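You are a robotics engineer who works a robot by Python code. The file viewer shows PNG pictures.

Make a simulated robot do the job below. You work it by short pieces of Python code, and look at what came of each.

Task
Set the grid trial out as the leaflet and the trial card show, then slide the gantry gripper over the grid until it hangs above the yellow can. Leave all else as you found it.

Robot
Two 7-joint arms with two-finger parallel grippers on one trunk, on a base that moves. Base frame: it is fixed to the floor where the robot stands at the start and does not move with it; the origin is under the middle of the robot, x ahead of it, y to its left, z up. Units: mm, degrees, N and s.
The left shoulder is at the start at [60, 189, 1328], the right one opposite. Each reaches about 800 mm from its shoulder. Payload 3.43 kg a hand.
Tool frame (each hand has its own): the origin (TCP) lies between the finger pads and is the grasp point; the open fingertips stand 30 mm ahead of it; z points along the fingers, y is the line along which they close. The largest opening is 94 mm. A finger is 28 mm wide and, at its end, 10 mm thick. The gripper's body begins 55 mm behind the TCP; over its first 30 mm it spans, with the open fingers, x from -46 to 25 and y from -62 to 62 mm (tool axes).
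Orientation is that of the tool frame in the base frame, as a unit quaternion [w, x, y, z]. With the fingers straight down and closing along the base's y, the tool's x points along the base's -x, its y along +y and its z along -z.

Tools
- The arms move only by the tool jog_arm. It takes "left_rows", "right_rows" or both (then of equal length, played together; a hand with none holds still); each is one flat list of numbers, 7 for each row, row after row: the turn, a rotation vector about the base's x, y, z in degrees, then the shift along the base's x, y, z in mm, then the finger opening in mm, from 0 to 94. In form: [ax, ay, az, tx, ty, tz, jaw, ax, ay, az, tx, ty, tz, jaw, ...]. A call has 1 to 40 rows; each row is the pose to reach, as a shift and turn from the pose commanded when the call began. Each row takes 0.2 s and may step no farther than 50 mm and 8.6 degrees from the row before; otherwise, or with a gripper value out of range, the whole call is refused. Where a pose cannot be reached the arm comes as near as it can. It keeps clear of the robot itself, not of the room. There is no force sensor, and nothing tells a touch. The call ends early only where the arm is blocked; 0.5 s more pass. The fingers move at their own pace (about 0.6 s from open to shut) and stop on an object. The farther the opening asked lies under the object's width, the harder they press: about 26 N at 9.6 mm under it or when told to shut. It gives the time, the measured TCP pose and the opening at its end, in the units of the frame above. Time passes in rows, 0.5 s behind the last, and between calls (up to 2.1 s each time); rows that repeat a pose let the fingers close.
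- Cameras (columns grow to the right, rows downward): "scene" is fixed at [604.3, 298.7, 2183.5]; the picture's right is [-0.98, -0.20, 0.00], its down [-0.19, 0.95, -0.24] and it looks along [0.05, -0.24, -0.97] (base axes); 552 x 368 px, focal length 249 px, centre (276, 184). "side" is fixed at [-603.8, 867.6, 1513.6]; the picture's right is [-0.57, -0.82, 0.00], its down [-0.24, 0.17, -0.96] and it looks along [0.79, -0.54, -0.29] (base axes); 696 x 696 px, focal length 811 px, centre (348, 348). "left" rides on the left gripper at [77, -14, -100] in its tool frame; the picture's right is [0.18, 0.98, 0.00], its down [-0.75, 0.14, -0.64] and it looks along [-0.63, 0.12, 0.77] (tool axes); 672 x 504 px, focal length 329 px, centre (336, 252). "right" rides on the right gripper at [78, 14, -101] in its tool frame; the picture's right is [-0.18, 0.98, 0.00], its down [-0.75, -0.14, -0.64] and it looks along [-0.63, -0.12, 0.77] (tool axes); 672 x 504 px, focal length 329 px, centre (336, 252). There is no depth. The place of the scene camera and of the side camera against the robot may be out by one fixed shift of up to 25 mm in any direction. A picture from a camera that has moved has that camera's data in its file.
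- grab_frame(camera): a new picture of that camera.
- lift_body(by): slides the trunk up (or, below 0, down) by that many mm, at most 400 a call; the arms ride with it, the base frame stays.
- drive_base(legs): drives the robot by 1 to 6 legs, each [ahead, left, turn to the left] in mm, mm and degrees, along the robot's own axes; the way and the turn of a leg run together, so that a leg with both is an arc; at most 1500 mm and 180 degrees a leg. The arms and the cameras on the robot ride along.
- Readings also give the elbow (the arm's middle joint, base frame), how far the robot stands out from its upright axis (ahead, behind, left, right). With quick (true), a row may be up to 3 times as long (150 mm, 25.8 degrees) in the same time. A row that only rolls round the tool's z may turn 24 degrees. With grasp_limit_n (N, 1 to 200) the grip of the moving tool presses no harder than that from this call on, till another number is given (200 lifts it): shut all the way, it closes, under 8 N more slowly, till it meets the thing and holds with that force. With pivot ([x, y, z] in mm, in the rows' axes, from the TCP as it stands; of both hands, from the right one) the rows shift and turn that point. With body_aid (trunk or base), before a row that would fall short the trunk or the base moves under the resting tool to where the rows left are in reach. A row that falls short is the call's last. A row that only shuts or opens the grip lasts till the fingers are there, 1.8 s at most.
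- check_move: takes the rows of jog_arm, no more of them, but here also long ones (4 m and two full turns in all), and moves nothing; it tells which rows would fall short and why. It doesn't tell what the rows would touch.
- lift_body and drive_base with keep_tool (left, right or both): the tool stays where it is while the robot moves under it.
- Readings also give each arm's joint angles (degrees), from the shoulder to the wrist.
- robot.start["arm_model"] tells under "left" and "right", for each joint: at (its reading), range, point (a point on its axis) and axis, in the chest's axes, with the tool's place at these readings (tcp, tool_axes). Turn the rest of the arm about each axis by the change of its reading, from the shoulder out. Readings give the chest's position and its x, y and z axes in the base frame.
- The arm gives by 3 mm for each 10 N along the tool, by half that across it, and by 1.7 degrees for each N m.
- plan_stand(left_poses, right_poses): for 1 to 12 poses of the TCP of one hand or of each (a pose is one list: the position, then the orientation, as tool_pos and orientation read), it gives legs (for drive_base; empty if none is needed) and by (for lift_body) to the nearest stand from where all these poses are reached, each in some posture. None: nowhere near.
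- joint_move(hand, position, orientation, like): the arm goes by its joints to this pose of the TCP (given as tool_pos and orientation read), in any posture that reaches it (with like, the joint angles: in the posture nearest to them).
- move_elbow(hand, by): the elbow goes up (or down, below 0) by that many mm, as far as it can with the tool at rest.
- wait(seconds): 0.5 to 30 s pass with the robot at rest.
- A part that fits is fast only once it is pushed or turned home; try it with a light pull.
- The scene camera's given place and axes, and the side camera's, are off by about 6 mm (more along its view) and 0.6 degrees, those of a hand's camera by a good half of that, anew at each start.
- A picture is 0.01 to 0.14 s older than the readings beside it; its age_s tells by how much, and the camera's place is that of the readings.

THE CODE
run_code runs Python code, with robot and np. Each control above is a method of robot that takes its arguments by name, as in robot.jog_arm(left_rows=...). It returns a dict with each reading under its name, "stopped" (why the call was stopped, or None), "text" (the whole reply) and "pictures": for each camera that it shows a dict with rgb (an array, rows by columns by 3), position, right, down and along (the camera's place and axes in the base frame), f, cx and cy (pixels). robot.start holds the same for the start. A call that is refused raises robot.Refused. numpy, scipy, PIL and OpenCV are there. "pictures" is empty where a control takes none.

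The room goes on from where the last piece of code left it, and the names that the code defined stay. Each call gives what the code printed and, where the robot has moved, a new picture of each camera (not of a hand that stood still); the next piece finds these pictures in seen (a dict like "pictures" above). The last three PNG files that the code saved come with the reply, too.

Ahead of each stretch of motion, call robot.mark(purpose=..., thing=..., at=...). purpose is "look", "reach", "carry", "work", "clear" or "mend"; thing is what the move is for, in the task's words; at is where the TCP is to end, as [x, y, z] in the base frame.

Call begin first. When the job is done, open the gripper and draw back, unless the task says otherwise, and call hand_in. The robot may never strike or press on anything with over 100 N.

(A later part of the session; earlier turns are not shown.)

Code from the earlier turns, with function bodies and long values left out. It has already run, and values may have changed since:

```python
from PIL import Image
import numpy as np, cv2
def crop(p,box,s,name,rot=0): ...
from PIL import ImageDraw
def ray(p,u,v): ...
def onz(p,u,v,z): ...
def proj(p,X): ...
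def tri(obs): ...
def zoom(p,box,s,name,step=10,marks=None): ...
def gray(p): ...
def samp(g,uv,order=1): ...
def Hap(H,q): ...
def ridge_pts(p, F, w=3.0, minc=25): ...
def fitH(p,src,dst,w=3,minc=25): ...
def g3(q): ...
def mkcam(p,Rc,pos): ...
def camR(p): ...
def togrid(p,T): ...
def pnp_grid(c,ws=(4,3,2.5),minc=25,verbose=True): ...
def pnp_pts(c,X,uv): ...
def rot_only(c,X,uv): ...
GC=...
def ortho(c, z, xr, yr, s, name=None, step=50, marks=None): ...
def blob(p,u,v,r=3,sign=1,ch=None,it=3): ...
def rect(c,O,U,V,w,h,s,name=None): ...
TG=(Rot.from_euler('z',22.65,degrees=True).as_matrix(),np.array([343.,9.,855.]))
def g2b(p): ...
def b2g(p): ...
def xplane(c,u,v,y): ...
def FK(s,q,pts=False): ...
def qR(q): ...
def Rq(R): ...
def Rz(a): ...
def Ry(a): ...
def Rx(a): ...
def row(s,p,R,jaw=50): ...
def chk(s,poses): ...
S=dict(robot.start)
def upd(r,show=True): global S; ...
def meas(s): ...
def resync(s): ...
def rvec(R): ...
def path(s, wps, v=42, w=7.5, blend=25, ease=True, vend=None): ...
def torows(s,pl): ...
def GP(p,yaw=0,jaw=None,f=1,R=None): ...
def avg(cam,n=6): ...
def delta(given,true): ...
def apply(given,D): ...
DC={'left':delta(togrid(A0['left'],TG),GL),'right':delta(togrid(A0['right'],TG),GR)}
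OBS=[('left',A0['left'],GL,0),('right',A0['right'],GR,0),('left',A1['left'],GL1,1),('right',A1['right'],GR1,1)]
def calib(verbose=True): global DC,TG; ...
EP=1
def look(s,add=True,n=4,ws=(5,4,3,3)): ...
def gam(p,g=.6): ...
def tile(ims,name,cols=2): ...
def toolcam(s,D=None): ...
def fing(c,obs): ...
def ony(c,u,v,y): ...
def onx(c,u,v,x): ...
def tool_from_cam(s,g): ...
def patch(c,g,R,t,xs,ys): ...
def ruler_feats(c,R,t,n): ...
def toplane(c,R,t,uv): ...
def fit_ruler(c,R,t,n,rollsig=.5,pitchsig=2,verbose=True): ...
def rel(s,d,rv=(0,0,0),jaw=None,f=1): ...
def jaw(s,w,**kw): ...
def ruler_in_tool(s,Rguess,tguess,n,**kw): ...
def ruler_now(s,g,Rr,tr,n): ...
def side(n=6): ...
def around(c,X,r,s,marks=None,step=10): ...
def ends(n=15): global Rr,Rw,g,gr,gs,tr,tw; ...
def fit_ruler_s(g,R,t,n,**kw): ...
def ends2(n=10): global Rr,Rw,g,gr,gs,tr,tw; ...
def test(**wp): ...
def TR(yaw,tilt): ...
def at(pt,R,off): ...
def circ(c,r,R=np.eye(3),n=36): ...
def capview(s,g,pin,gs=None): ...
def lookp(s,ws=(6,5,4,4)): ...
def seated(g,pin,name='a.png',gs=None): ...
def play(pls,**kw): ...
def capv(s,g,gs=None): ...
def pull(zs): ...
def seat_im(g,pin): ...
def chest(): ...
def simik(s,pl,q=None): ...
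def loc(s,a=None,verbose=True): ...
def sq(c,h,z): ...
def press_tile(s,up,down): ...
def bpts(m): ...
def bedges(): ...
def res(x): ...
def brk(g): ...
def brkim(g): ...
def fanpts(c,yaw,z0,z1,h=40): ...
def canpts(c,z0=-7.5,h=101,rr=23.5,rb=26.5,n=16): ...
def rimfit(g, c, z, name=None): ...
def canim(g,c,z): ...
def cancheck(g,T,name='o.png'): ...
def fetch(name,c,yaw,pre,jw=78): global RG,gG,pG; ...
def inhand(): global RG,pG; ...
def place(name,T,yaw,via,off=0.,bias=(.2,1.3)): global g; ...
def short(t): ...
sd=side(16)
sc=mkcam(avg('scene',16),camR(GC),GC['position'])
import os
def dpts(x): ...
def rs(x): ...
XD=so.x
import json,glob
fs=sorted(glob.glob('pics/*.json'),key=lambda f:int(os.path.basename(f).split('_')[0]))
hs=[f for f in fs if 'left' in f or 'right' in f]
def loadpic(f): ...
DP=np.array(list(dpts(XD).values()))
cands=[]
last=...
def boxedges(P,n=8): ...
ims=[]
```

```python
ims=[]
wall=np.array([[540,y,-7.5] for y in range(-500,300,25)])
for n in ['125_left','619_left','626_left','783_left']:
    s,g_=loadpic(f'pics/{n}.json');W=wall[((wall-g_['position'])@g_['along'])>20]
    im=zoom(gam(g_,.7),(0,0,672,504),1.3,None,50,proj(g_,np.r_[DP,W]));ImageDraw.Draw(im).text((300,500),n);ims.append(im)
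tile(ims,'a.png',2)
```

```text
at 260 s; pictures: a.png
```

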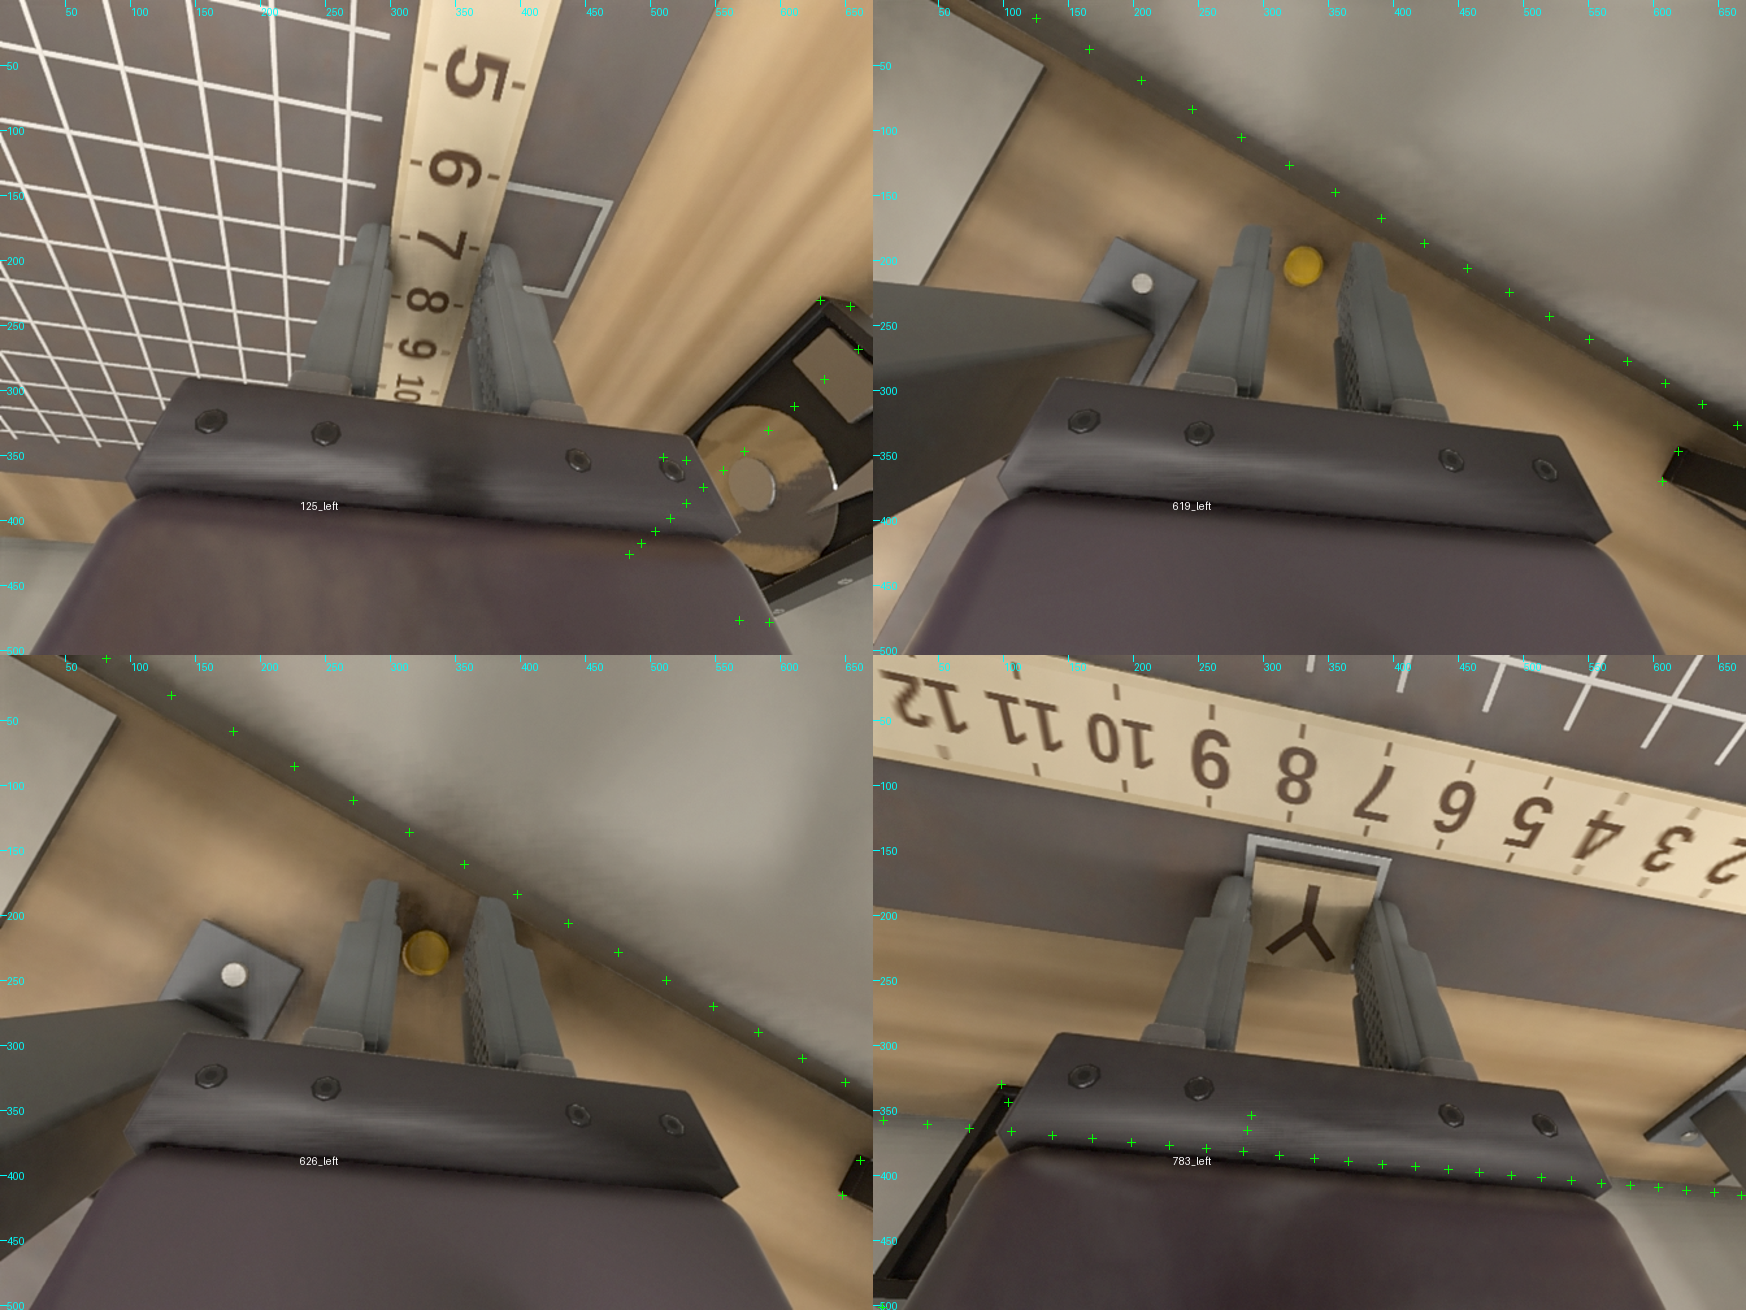

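```python
gR=look('right',add=False,n=10)
zoom(gam(gR,.55),(380,0,672,400),3,'a.png',20)
zoom(gam(sd,.55),(380,380,696,696),3.2,'b.png',20)
zoom(gam(sc,.55),(300,60,500,260),5,'c.png',20)
```

```text
at 260 s; pictures: a.png, b.png, c.png
```

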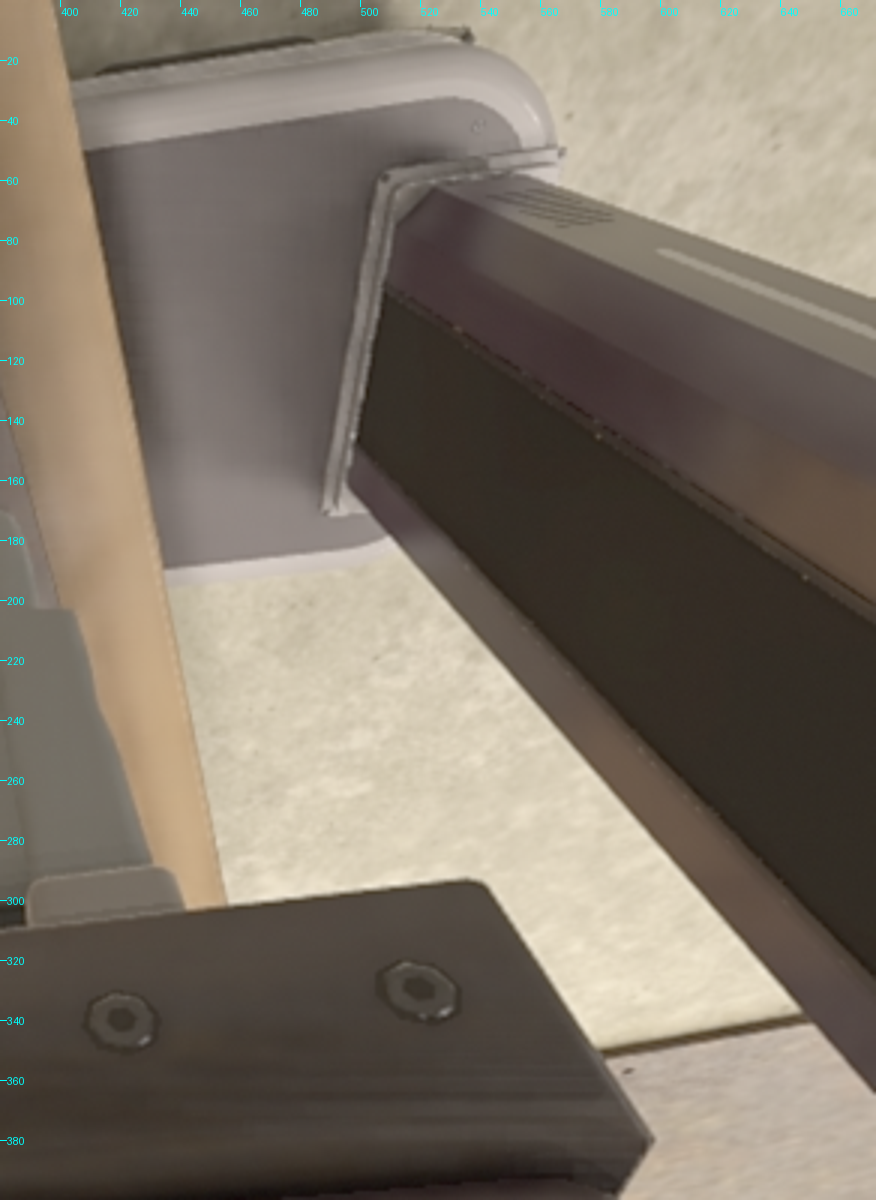

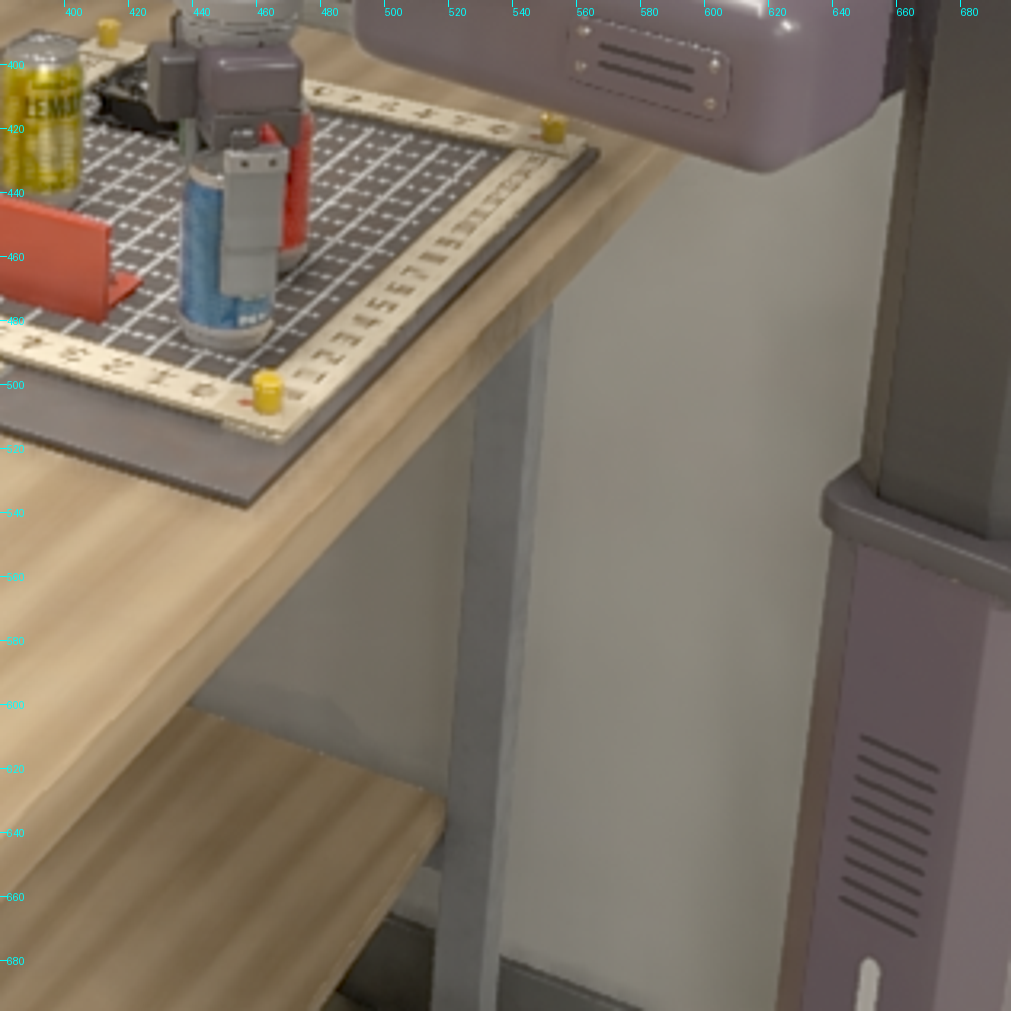

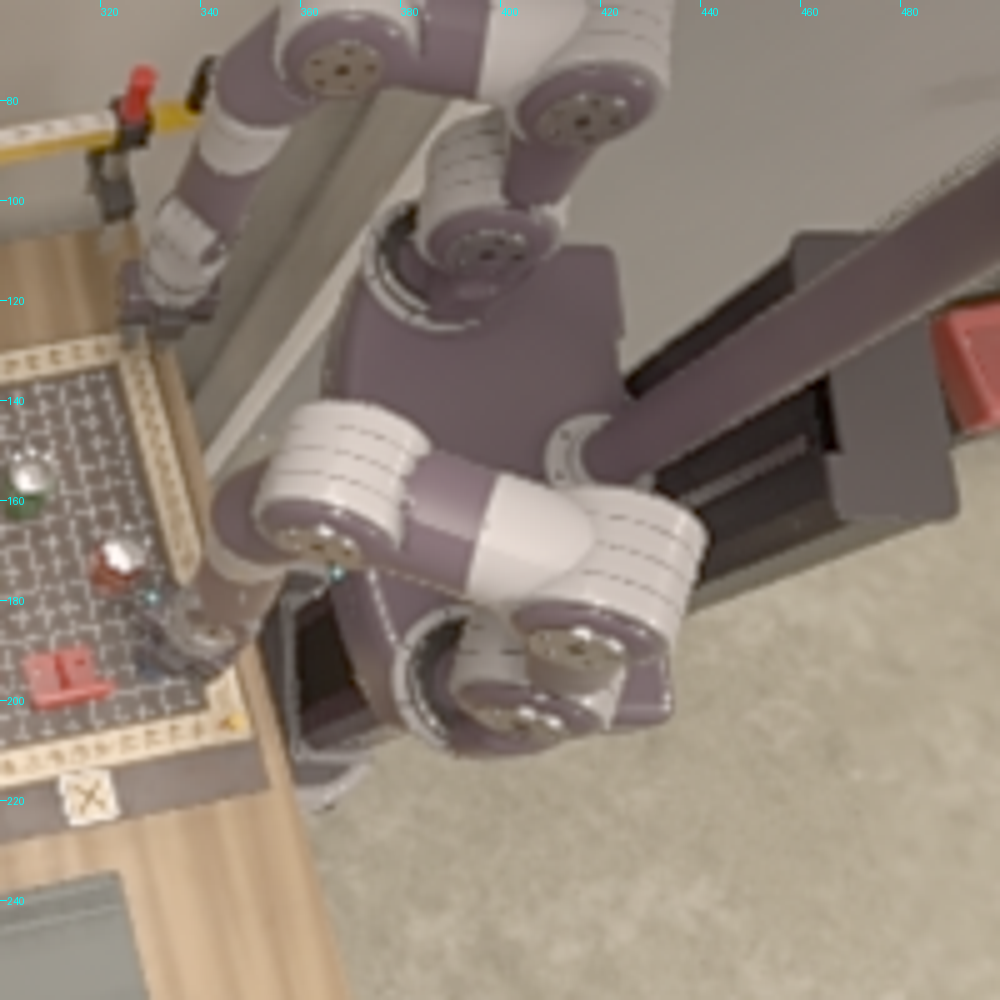

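```python
def rob():
    x,y,h=S['robot x, y, heading'];c=b2g(np.array([x,y,0.]));return c,h-rvec(TG[0])[2]
def torob(P):
    c,h=rob();return (np.array(P)-c)@Rz(h)
print(rob())
for zf in (120,160,200,240,280,320):
    z=zf-856.5
    print(zf,[torob(onz(gR,u,v,z))[:2].round() for u,v in((507,57),(488,171),(410,50),(435,189),(405,26),(435,195),(567,50))])
# shelf edge from side picture, with leg
for zf in (200,240,280,320):
    z=zf-856.5
    print('shelf',zf,[onz(sd,u,v,z)[:2].round() for u,v in((519,630),(475,696),(440,601))])
print('table edge',[onz(sd,u,v,-7.5)[:2].round() for u,v in((590,425),(500,505),(380,612))])
print('leg top',[ (x,proj(sd,np.array([[x,y,-45] for y in(-400,-450,-500,-550)])).round().tolist()) for x in(-60,-30,0,30)])
sel=[f for f in hs if 'left' in f]
ims=[]
for f in sel:
    j=json.load(open(f));p=b2g(np.array(j['position']))
    if p[0]<-60 and p[2]>150: print(f,p.round(),end='; ')
```

```text
(array([-241.33, -106.06, -856.51]), np.float64(-12.646464007815261))
120 [array([-145., -107.]), array([-148.,  200.]), array([  93., -152.]), array([  9., 242.]), array([ 105., -203.]), array([  7., 264.]), array([-287., -104.])]
160 [array([-128., -115.]), array([-131.,  178.]), array([ 100., -159.]), array([ 19., 218.]), array([ 112., -207.]), array([ 18., 239.]), array([-264., -112.])]
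200 [array([-111., -124.]), array([-114.,  156.]), array([ 107., -166.]), array([ 30., 195.]), array([ 118., -212.]), array([ 28., 215.]), array([-241., -121.])]
240 [array([ -94., -132.]), array([-97., 135.]), array([ 114., -172.]), array([ 40., 172.]), array([ 124., -216.]), array([ 39., 191.]), array([-218., -130.])]
280 [array([ -77., -141.]), array([-79., 113.]), array([ 120., -179.]), array([ 51., 148.]), array([ 131., -221.]), array([ 49., 166.]), array([-195., -138.])]
320 [array([ -60., -149.]), array([-62.,  92.]), array([ 127., -185.]), array([ 61., 125.]), array([ 137., -225.]), array([ 60., 142.]), array([-171., -147.])]
shelf 200 [array([  68., -605.]), array([  62., -317.]), array([ 298., -609.])]
shelf 240 [array([  50., -552.]), array([  44., -272.]), array([ 272., -555.])]
shelf 280 [array([  31., -498.]), array([  26., -227.]), array([ 247., -501.])]
shelf 320 [array([  13., -444.]), array([   8., -182.]), array([ 222., -447.])]
table edge [array([ -95., -486.]), array([-74., -41.]), array([-57., 334.])]
leg top [(-60, [[559.0, 451.0], [567.0, 443.0], [574.0, 436.0], [581.0, 428.0]]), (-30, [[546.0, 448.0], [553.0, 440.0], [561.0, 433.0], [568.0, 426.0]]), (0, [[532.0, 445.0], [540.0, 437.0], [548.0, 430.0], [555.0, 423.0]]), (30, [[519.0, 442.0], [527.0, 434.0], [535.0, 427.0], [543.0, 420.0]])]
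pics/000_left.json [-155.  -22.  517.]; pics/001_left.json [-155.  -22.  517.]; pics/018_left.json [-155.  -22.  517.]; pics/019_left.json [-155.  -22.  517.]; pics/020_left.json [-155.  -22.  517.]; pics/021_left.json [-155.  -22.  517.]; pics/022_left.json [-155.  -22.  517.]; pics/023_left.json [-155.  -22.  517.]; pics/024_left.json [-155.  -22.  517.]; pics/025_left.json [-155.  -22.  517.]; pics/036_left.json [-155.  -22.  517.]; pics/066_left.json [-155.  -22.  517.]; pics/070_left.json [ -61. -217.  516.]; pics/077_left.json [ -61. -217.  516.]; pics/078_left.json [ -61. -217.  516.]; pics/079_left.json [ -61. -217.  516.]; pics/080_left.json [ -61. -217.  516.]; pics/081_left.json [ -61. -217.  516.]; pics/082_left.json [ -61. -217.  516.]; pics/367_left.json [-66. 198. 180.]; pics/368_left.json [-66. 198. 180.]; pics/369_left.json [-66. 198. 180.]; pics/370_left.json [-66. 198. 180.]; pics/371_left.json [-66. 198. 180.]; pics/386_left.json [-87.  52. 178.]; pics/387_left.json [-87.  52. 178.]; pics/388_left.json [-87.  52. 178.]; pics/389_left.json [-87.  52. 178.]; pics/396_left.json [-87.  52. 178.]; pics/399_left.json [-86.  49. 166.]; pics/400_left.json [-86.  49. 166.]; pics/401_left.json [-86.  49. 166.]; pics/402_left.json [-86.  49. 166.]; pics/409_left.json [-86.  49. 166.]; pics/412_left.json [-86.  50. 160.]; pics/413_left.json [-86.  50. 160.]; pics/414_left.json [-86.  50. 160.]; pics/415_left.json [-86.  50. 160.]; pics/422_left.json [-86.  50. 160.]; pics/425_left.json [-86.  50. 159.]; pics/426_left.json [-86.  50. 159.]; pics/427_left.json [-86.  50. 159.]; pics/428_left.json [-86.  50. 159.]; pics/437_left.json [-86.  50. 163.]; pics/438_left.json [-86.  50. 163.]; pics/439_left.json [-86.  50. 163.]; pics/440_left.json [-86.  50. 163.]; pics/447_left.json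 [-86.  50. 163.]; pics/450_left.json [-85.  49. 175.]; pics/451_left.json [-85.  49. 175.]; pics/452_left.json [-85.  49. 175.]; pics/453_left.json [-85.  49. 175.]; pics/456_left.json [-86.  51. 157.]; pics/457_left.json [-86.  51. 157.]; pics/458_left.json [-86.  51. 157.]; pics/459_left.json [-86.  51. 157.]; pics/466_left.json [-86.  51. 157.]; pics/469_left.json [-86.  52. 163.]; pics/470_left.json [-86.  52. 163.]; pics/471_left.json [-86.  52. 163.]; pics/472_left.json [-86.  52. 163.]; pics/479_left.json [-86.  52. 163.]; pics/481_left.json [-87.  49. 164.]; pics/482_left.json [-87.  49. 164.]; pics/483_left.json [-87.  49. 164.]; pics/484_left.json [-87.  49. 164.]; pics/491_left.json [-87.  49. 164.]; pics/497_left.json [-87.  49. 164.]; pics/498_left.json [-87.  49. 164.]; pics/499_left.json [-87.  49. 164.]; pics/500_left.json [-87.  49. 164.]; pics/501_left.json [-87.  49. 164.]; pics/503_left.json [-87.  49. 164.]; pics/505_left.json [-87.  49. 164.]; pics/507_left.json [-87.  49. 164.]; pics/1064_left.json [-67. 415. 171.]; pics/1065_left.json [-67. 415. 171.]; pics/1066_left.json [-67. 415. 171.]; pics/1067_left.json [-67. 415. 171.]; pics/1068_left.json [-67. 415. 171.]; pics/1070_left.json [-67. 415. 171.]; pics/1071_left.json [-67. 415. 171.]; pics/1072_left.json [-67. 415. 171.]; pics/1073_left.json [-67. 415. 171.]; pics/1074_left.json [-67. 415. 171.]; pics/1101_left.json [-65. 281. 171.]; pics/1102_left.json [-65. 281. 171.]; pics/1103_left.json [-65. 281. 171.]; pics/1104_left.json [-65. 281. 171.]; pics/1105_left.json [-65. 281. 171.]; pics/1108_left.json [-67. 283. 171.]; pics/1109_left.json [-67. 283. 171.]; pics/1110_left.json [-67. 283. 171.]; pics/1111_left.json [-67. 283. 171.]; pics/1112_left.json [-67. 283. 171.]; pics/1159_left.json [-84.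 196. 171.]; pics/1160_left.json [-84. 196. 171.]; pics/1161_left.json [-84. 196. 171.]; pics/1162_left.json [-84. 196. 171.]; pics/1163_left.json [-84. 196. 171.]; pics/1166_left.json [-80. 197. 171.]; pics/1167_left.json [-80. 197. 171.]; pics/1168_left.json [-80. 197. 171.]; pics/1169_left.json [-80. 197. 171.]; pics/1170_left.json [-80. 197. 171.];
at 260 s; pictures: none, as the robot has not moved
```

```python
ims=[]
for n in ['000_scene','000_side','000_left','000_right','070_right','396_left']:
    im=Image.open(f'pics/{n}.png').convert('RGB');a=(255*(np.array(im)/255.)**.65).astype('u1');im=Image.fromarray(a)
    k=600/im.width;im=im.resize((600,int(im.height*k)));ImageDraw.Draw(im).text((5,5),n);ims.append(im)
tile(ims,'a.png',3)
```

```text
at 260 s; pictures: a.png
```

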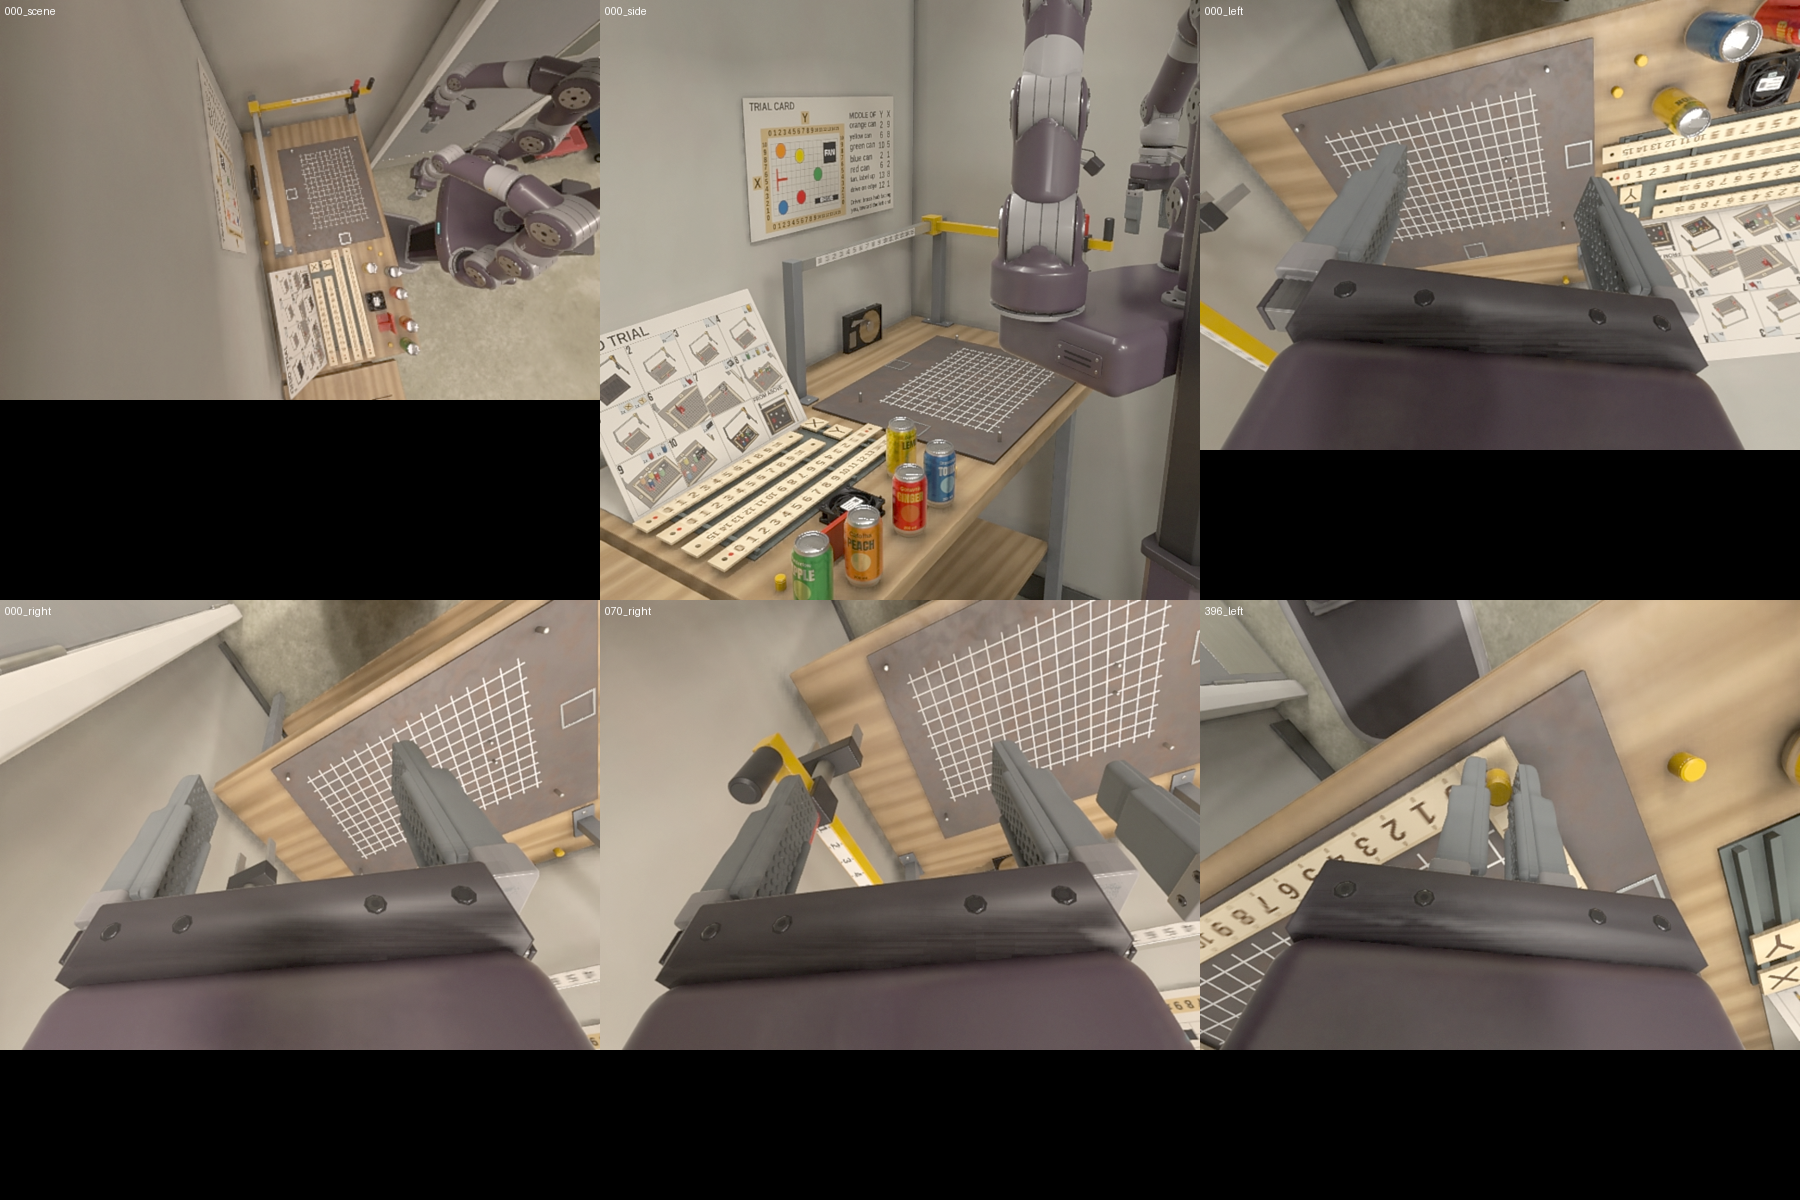

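```python
s_,g396=loadpic('pics/396_left.json');s_,g0r=loadpic('pics/000_right.json')
c,h=rob()
def rrect(a,b,r,n=8):
    o=[]
    for k,(sa,sb) in enumerate(((1,1),(-1,1),(-1,-1),(1,-1))):
        for t in np.linspace(0,90,n)+90*k: o.append([sa*(a-r)+r*np.cos(np.radians(t)),sb*(b-r)+r*np.sin(np.radians(t)),0])
    return np.array(o)
B=rrect(230,200,60)@Rz(h).T+[c[0],c[1],0]
i1=ortho(gam(g396,.6),238-856.5,(-450,150),(-600,150),1.2,None,50,B)
i2=ortho(gam(g0r,.6),-856.5,(-500,200),(-800,0),1.1,None,50)
tile([i1,i2],'a.png')
zoom(gam(g0r,.6),(0,0,500,260),3,'b.png',20,proj(g0r,np.array([[27,y,279-856.5] for y in range(-500,200,50)]+[[-330,-467,z] for z in range(-850,400,100)])))
```

```text
at 260 s; pictures: a.png, b.png
```

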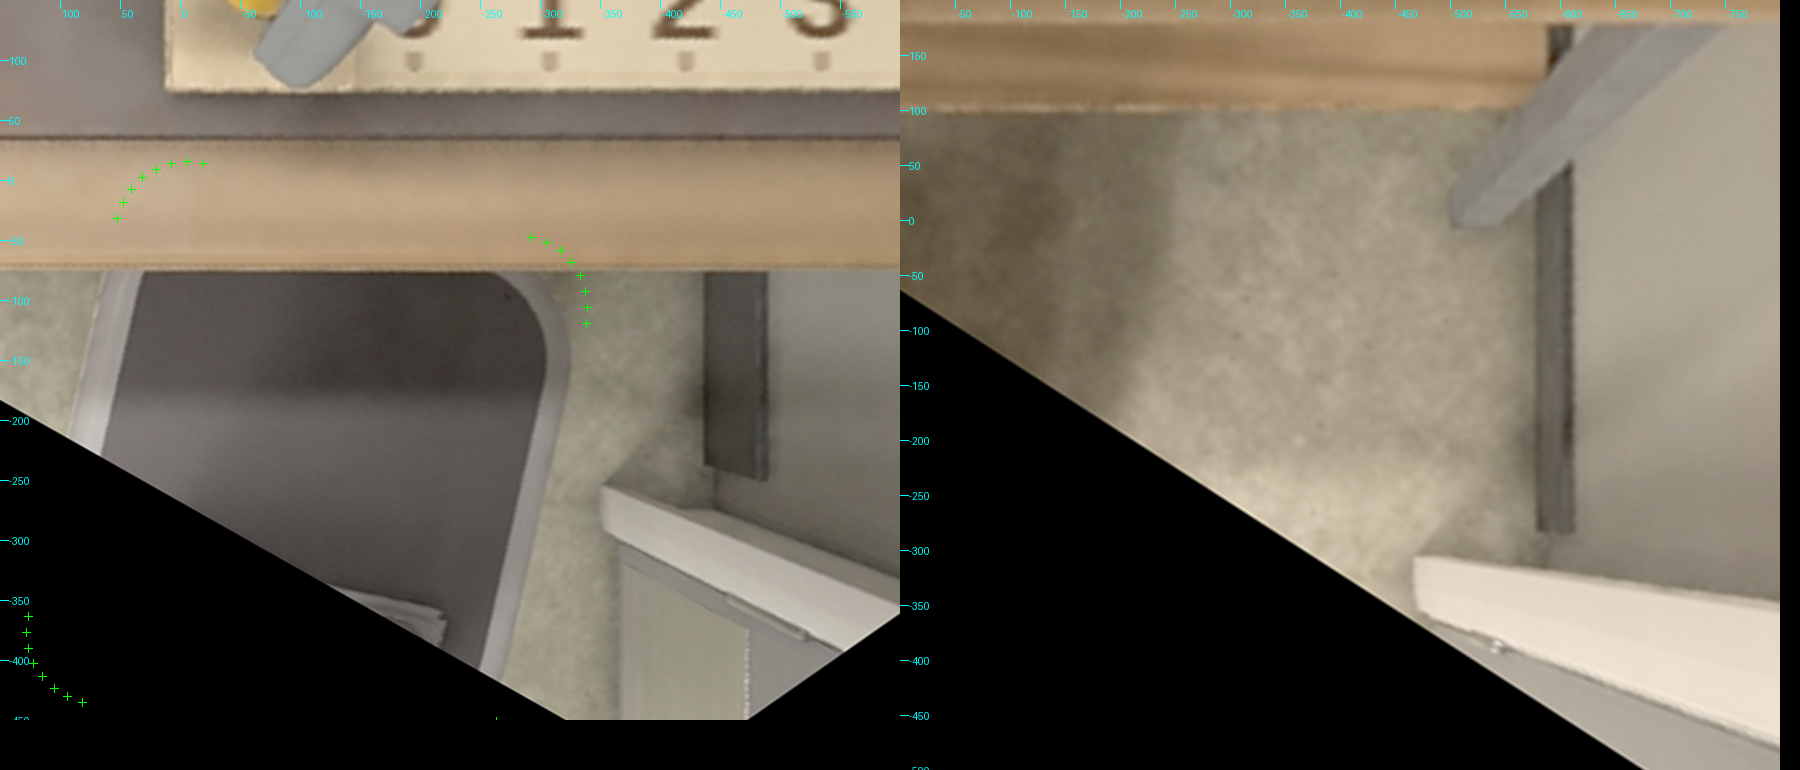

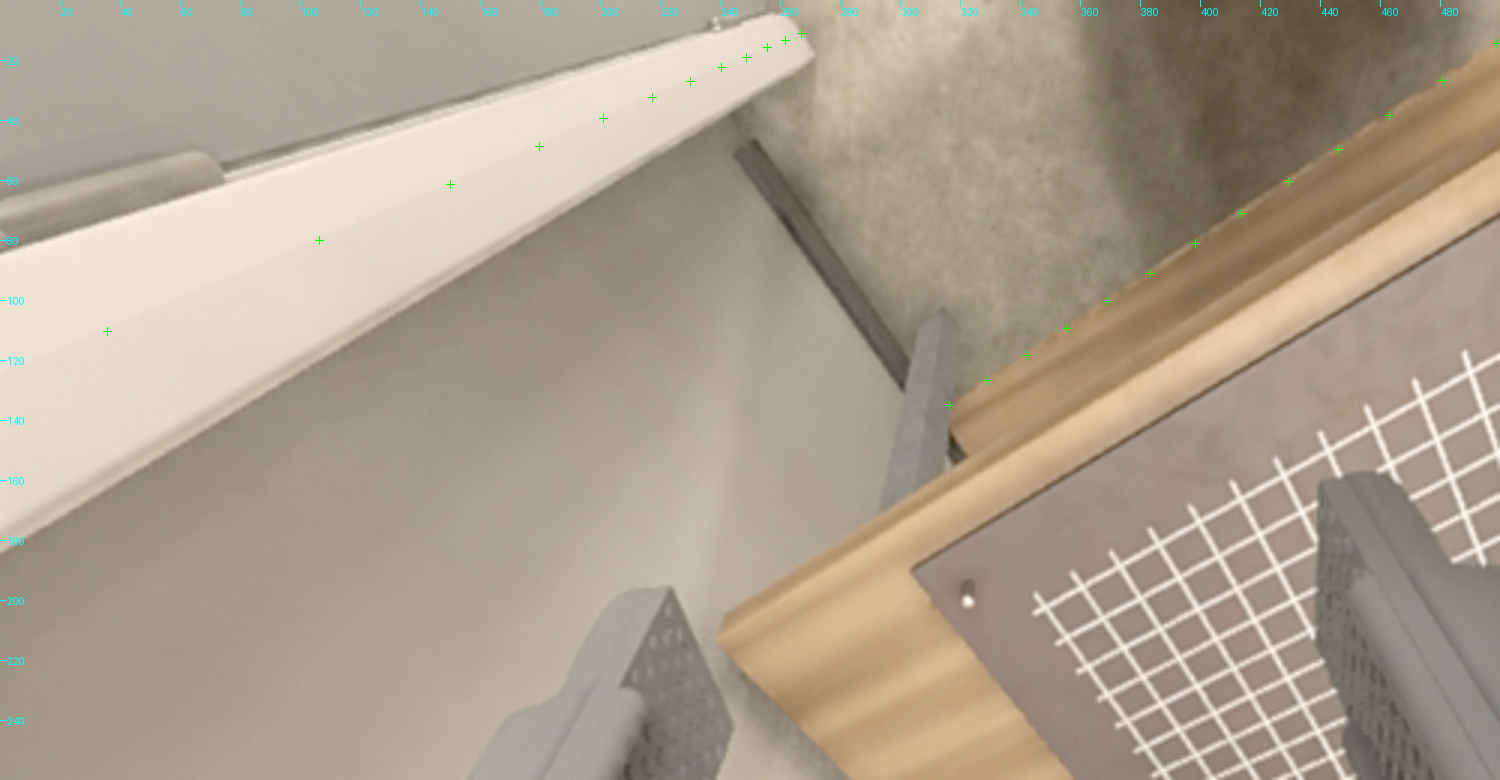

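```python
def armpts(s,q=None,ch=None):
    pc,Rch=chest() if ch is None else ch
    q=S[s+'_joint angles'] if q is None else q
    p,R,P=FK(s,q,True)
    return b2g(pc+Rch@p),TG[0].T@Rch@R,np.array([b2g(pc+Rch@x) for x in P])
p,R,P=armpts('left');print(p,P)
sd=side(8)
def ring(c,r,cam,n=16):
    a=np.linspace(0,2*np.pi,n,endpoint=False);return c+r*(np.cos(a)[:,None]*cam['right']+np.sin(a)[:,None]*cam['down'])
m=np.r_[ring(P[5],40,sd),ring(P[6],40,sd),ring(P[3],50,sd),ring(P[4],40,sd),[P[5]+(P[4]-P[5])*k/np.linalg.norm(P[4]-P[5])+e*30*sd['right'] for k in(50,80,110,140) for e in(-1,1)]]
i1=zoom(gam(sd,.7),(390,120,520,440),3.2,None,20,proj(sd,m))
rail=np.array([[x,y,z] for x in(412,438) for z in(280,305) for y in(66,-100,-300,-480)])
i2=zoom(gam(sd,.7),(200,230,420,340),4,None,20,proj(sd,rail))
sc=mkcam(avg('scene',8),camR(GC),GC['position'])
i3=zoom(gam(sc,.7),(215,80,300,245),6,None,20,proj(sc,rail))
o=Image.new('RGB',(1820,1030));o.paste(i1,(0,0));o.paste(i2,(420,0));o.paste(i3,(1305,0))
s_,g7=loadpic('pics/783_left.json');o.paste(ortho(gam(g7,.7),0,(270,410),(-310,-90),4,None,10),(420,450));o.save('a.png')
# card corners on the wall
zoom(gam(sc,.8),(170,45,240,245),5,'b.png',10)
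```

```text
[ 23.84 -49.11  78.1 ] [[-145.04   66.1   313.61]
 [-145.04   66.13  413.61]
 [-107.66   40.83  565.82]
 [  26.48  -50.24  555.79]
 [  45.13  -63.    465.26]
 [  24.42  -49.03  283.1 ]
 [  24.24  -49.01  213.1 ]]
at 260 s; pictures: a.png, b.png
```

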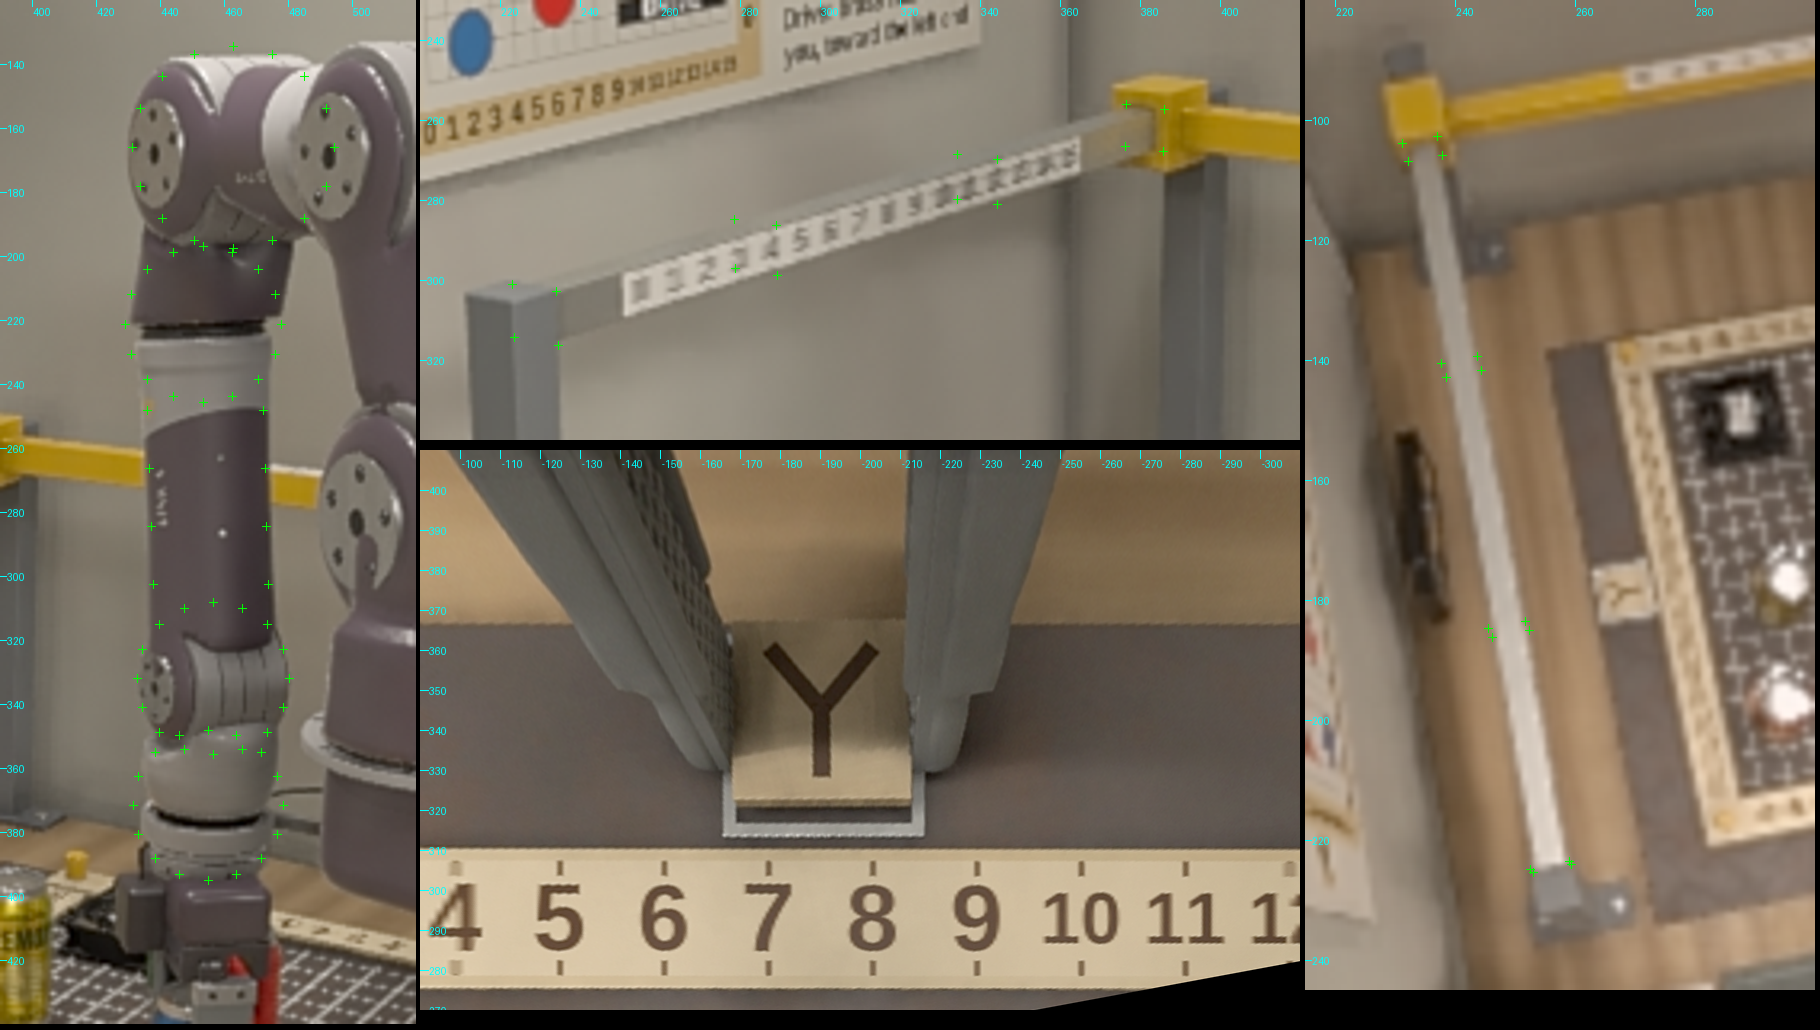

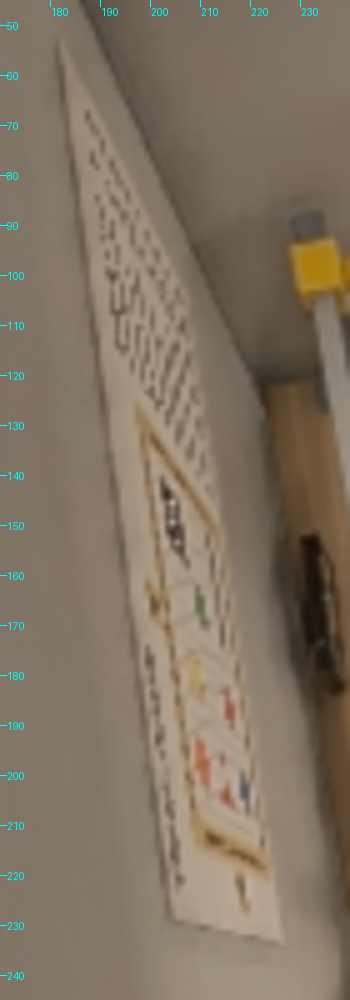

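```python
for a,b in (((203.8,228.6),(165.8,113.8)),((226.8,233.6),(175.2,281.4)),((181.4,51),(340,112))):
    print(tri([(sc,*a),(sd,*b)]))
# card circles: orange, yellow, green, red, blue
for a,b in (((210.4,197.6),(209.6,174.8)),((209,180),(231.6,180.6)),((210,166.4),(252.7,201.7)),((216,186.6),(233.5,228.6)),((219,203.4),(212.7,240.5))):
    print(tri([(sc,*a),(sd,*b)]))
# room corner line in the side picture on the right wall y=-590
for v in (130,240,350):
    d=ray(sd,364.5 if v<200 else 362.5 if v<300 else 361,v);print([ (sd['position']+d*(y-sd['position'][1])/d[1]).round() for y in(-585,-595)])
print(sd['position'],sc['position'])
zoom(gam(sd,.7),(340,100,400,400),3.3,'a.png',10,proj(sd,np.array([[x,-590,z] for x in(540,560) for z in range(0,700,100)])))
```

```text
(array([539.04,  82.06, 632.1 ]), [[0.2, -0.3], [-0.5, -0.1]])
(array([538.13,  82.4 , 332.67]), [[-0.1, 0.1], [0.3, 0.0]])
(array([ 540.48, -483.75,  632.33]), [[-0.6, 0.7], [1.2, -0.4]])
(array([537.43, -23.48, 520.  ]), [[-0.1, 0.1], [0.2, -0.0]])
(array([537.71, -86.72, 504.54]), [[-0.1, 0.1], [0.2, -0.0]])
(array([ 538.3 , -150.46,  457.39]), [[-0.1, 0.1], [0.2, -0.0]])
(array([537.2 , -86.49, 410.26]), [[-0.1, 0.1], [0.3, -0.0]])
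(array([538.57, -25.72, 394.44]), [[-0.1, 0.2], [0.4, -0.0]])
[array([ 539., -585.,  589.]), array([ 545., -595.,  588.])]
[array([ 542., -585.,  320.]), array([ 548., -595.,  318.])]
[array([ 544., -585.,   29.]), array([ 550., -595.,   25.])]
[-529.76 1153.95  649.84] [ 357.56  164.09 1299.22]
at 260 s; pictures: a.png
```

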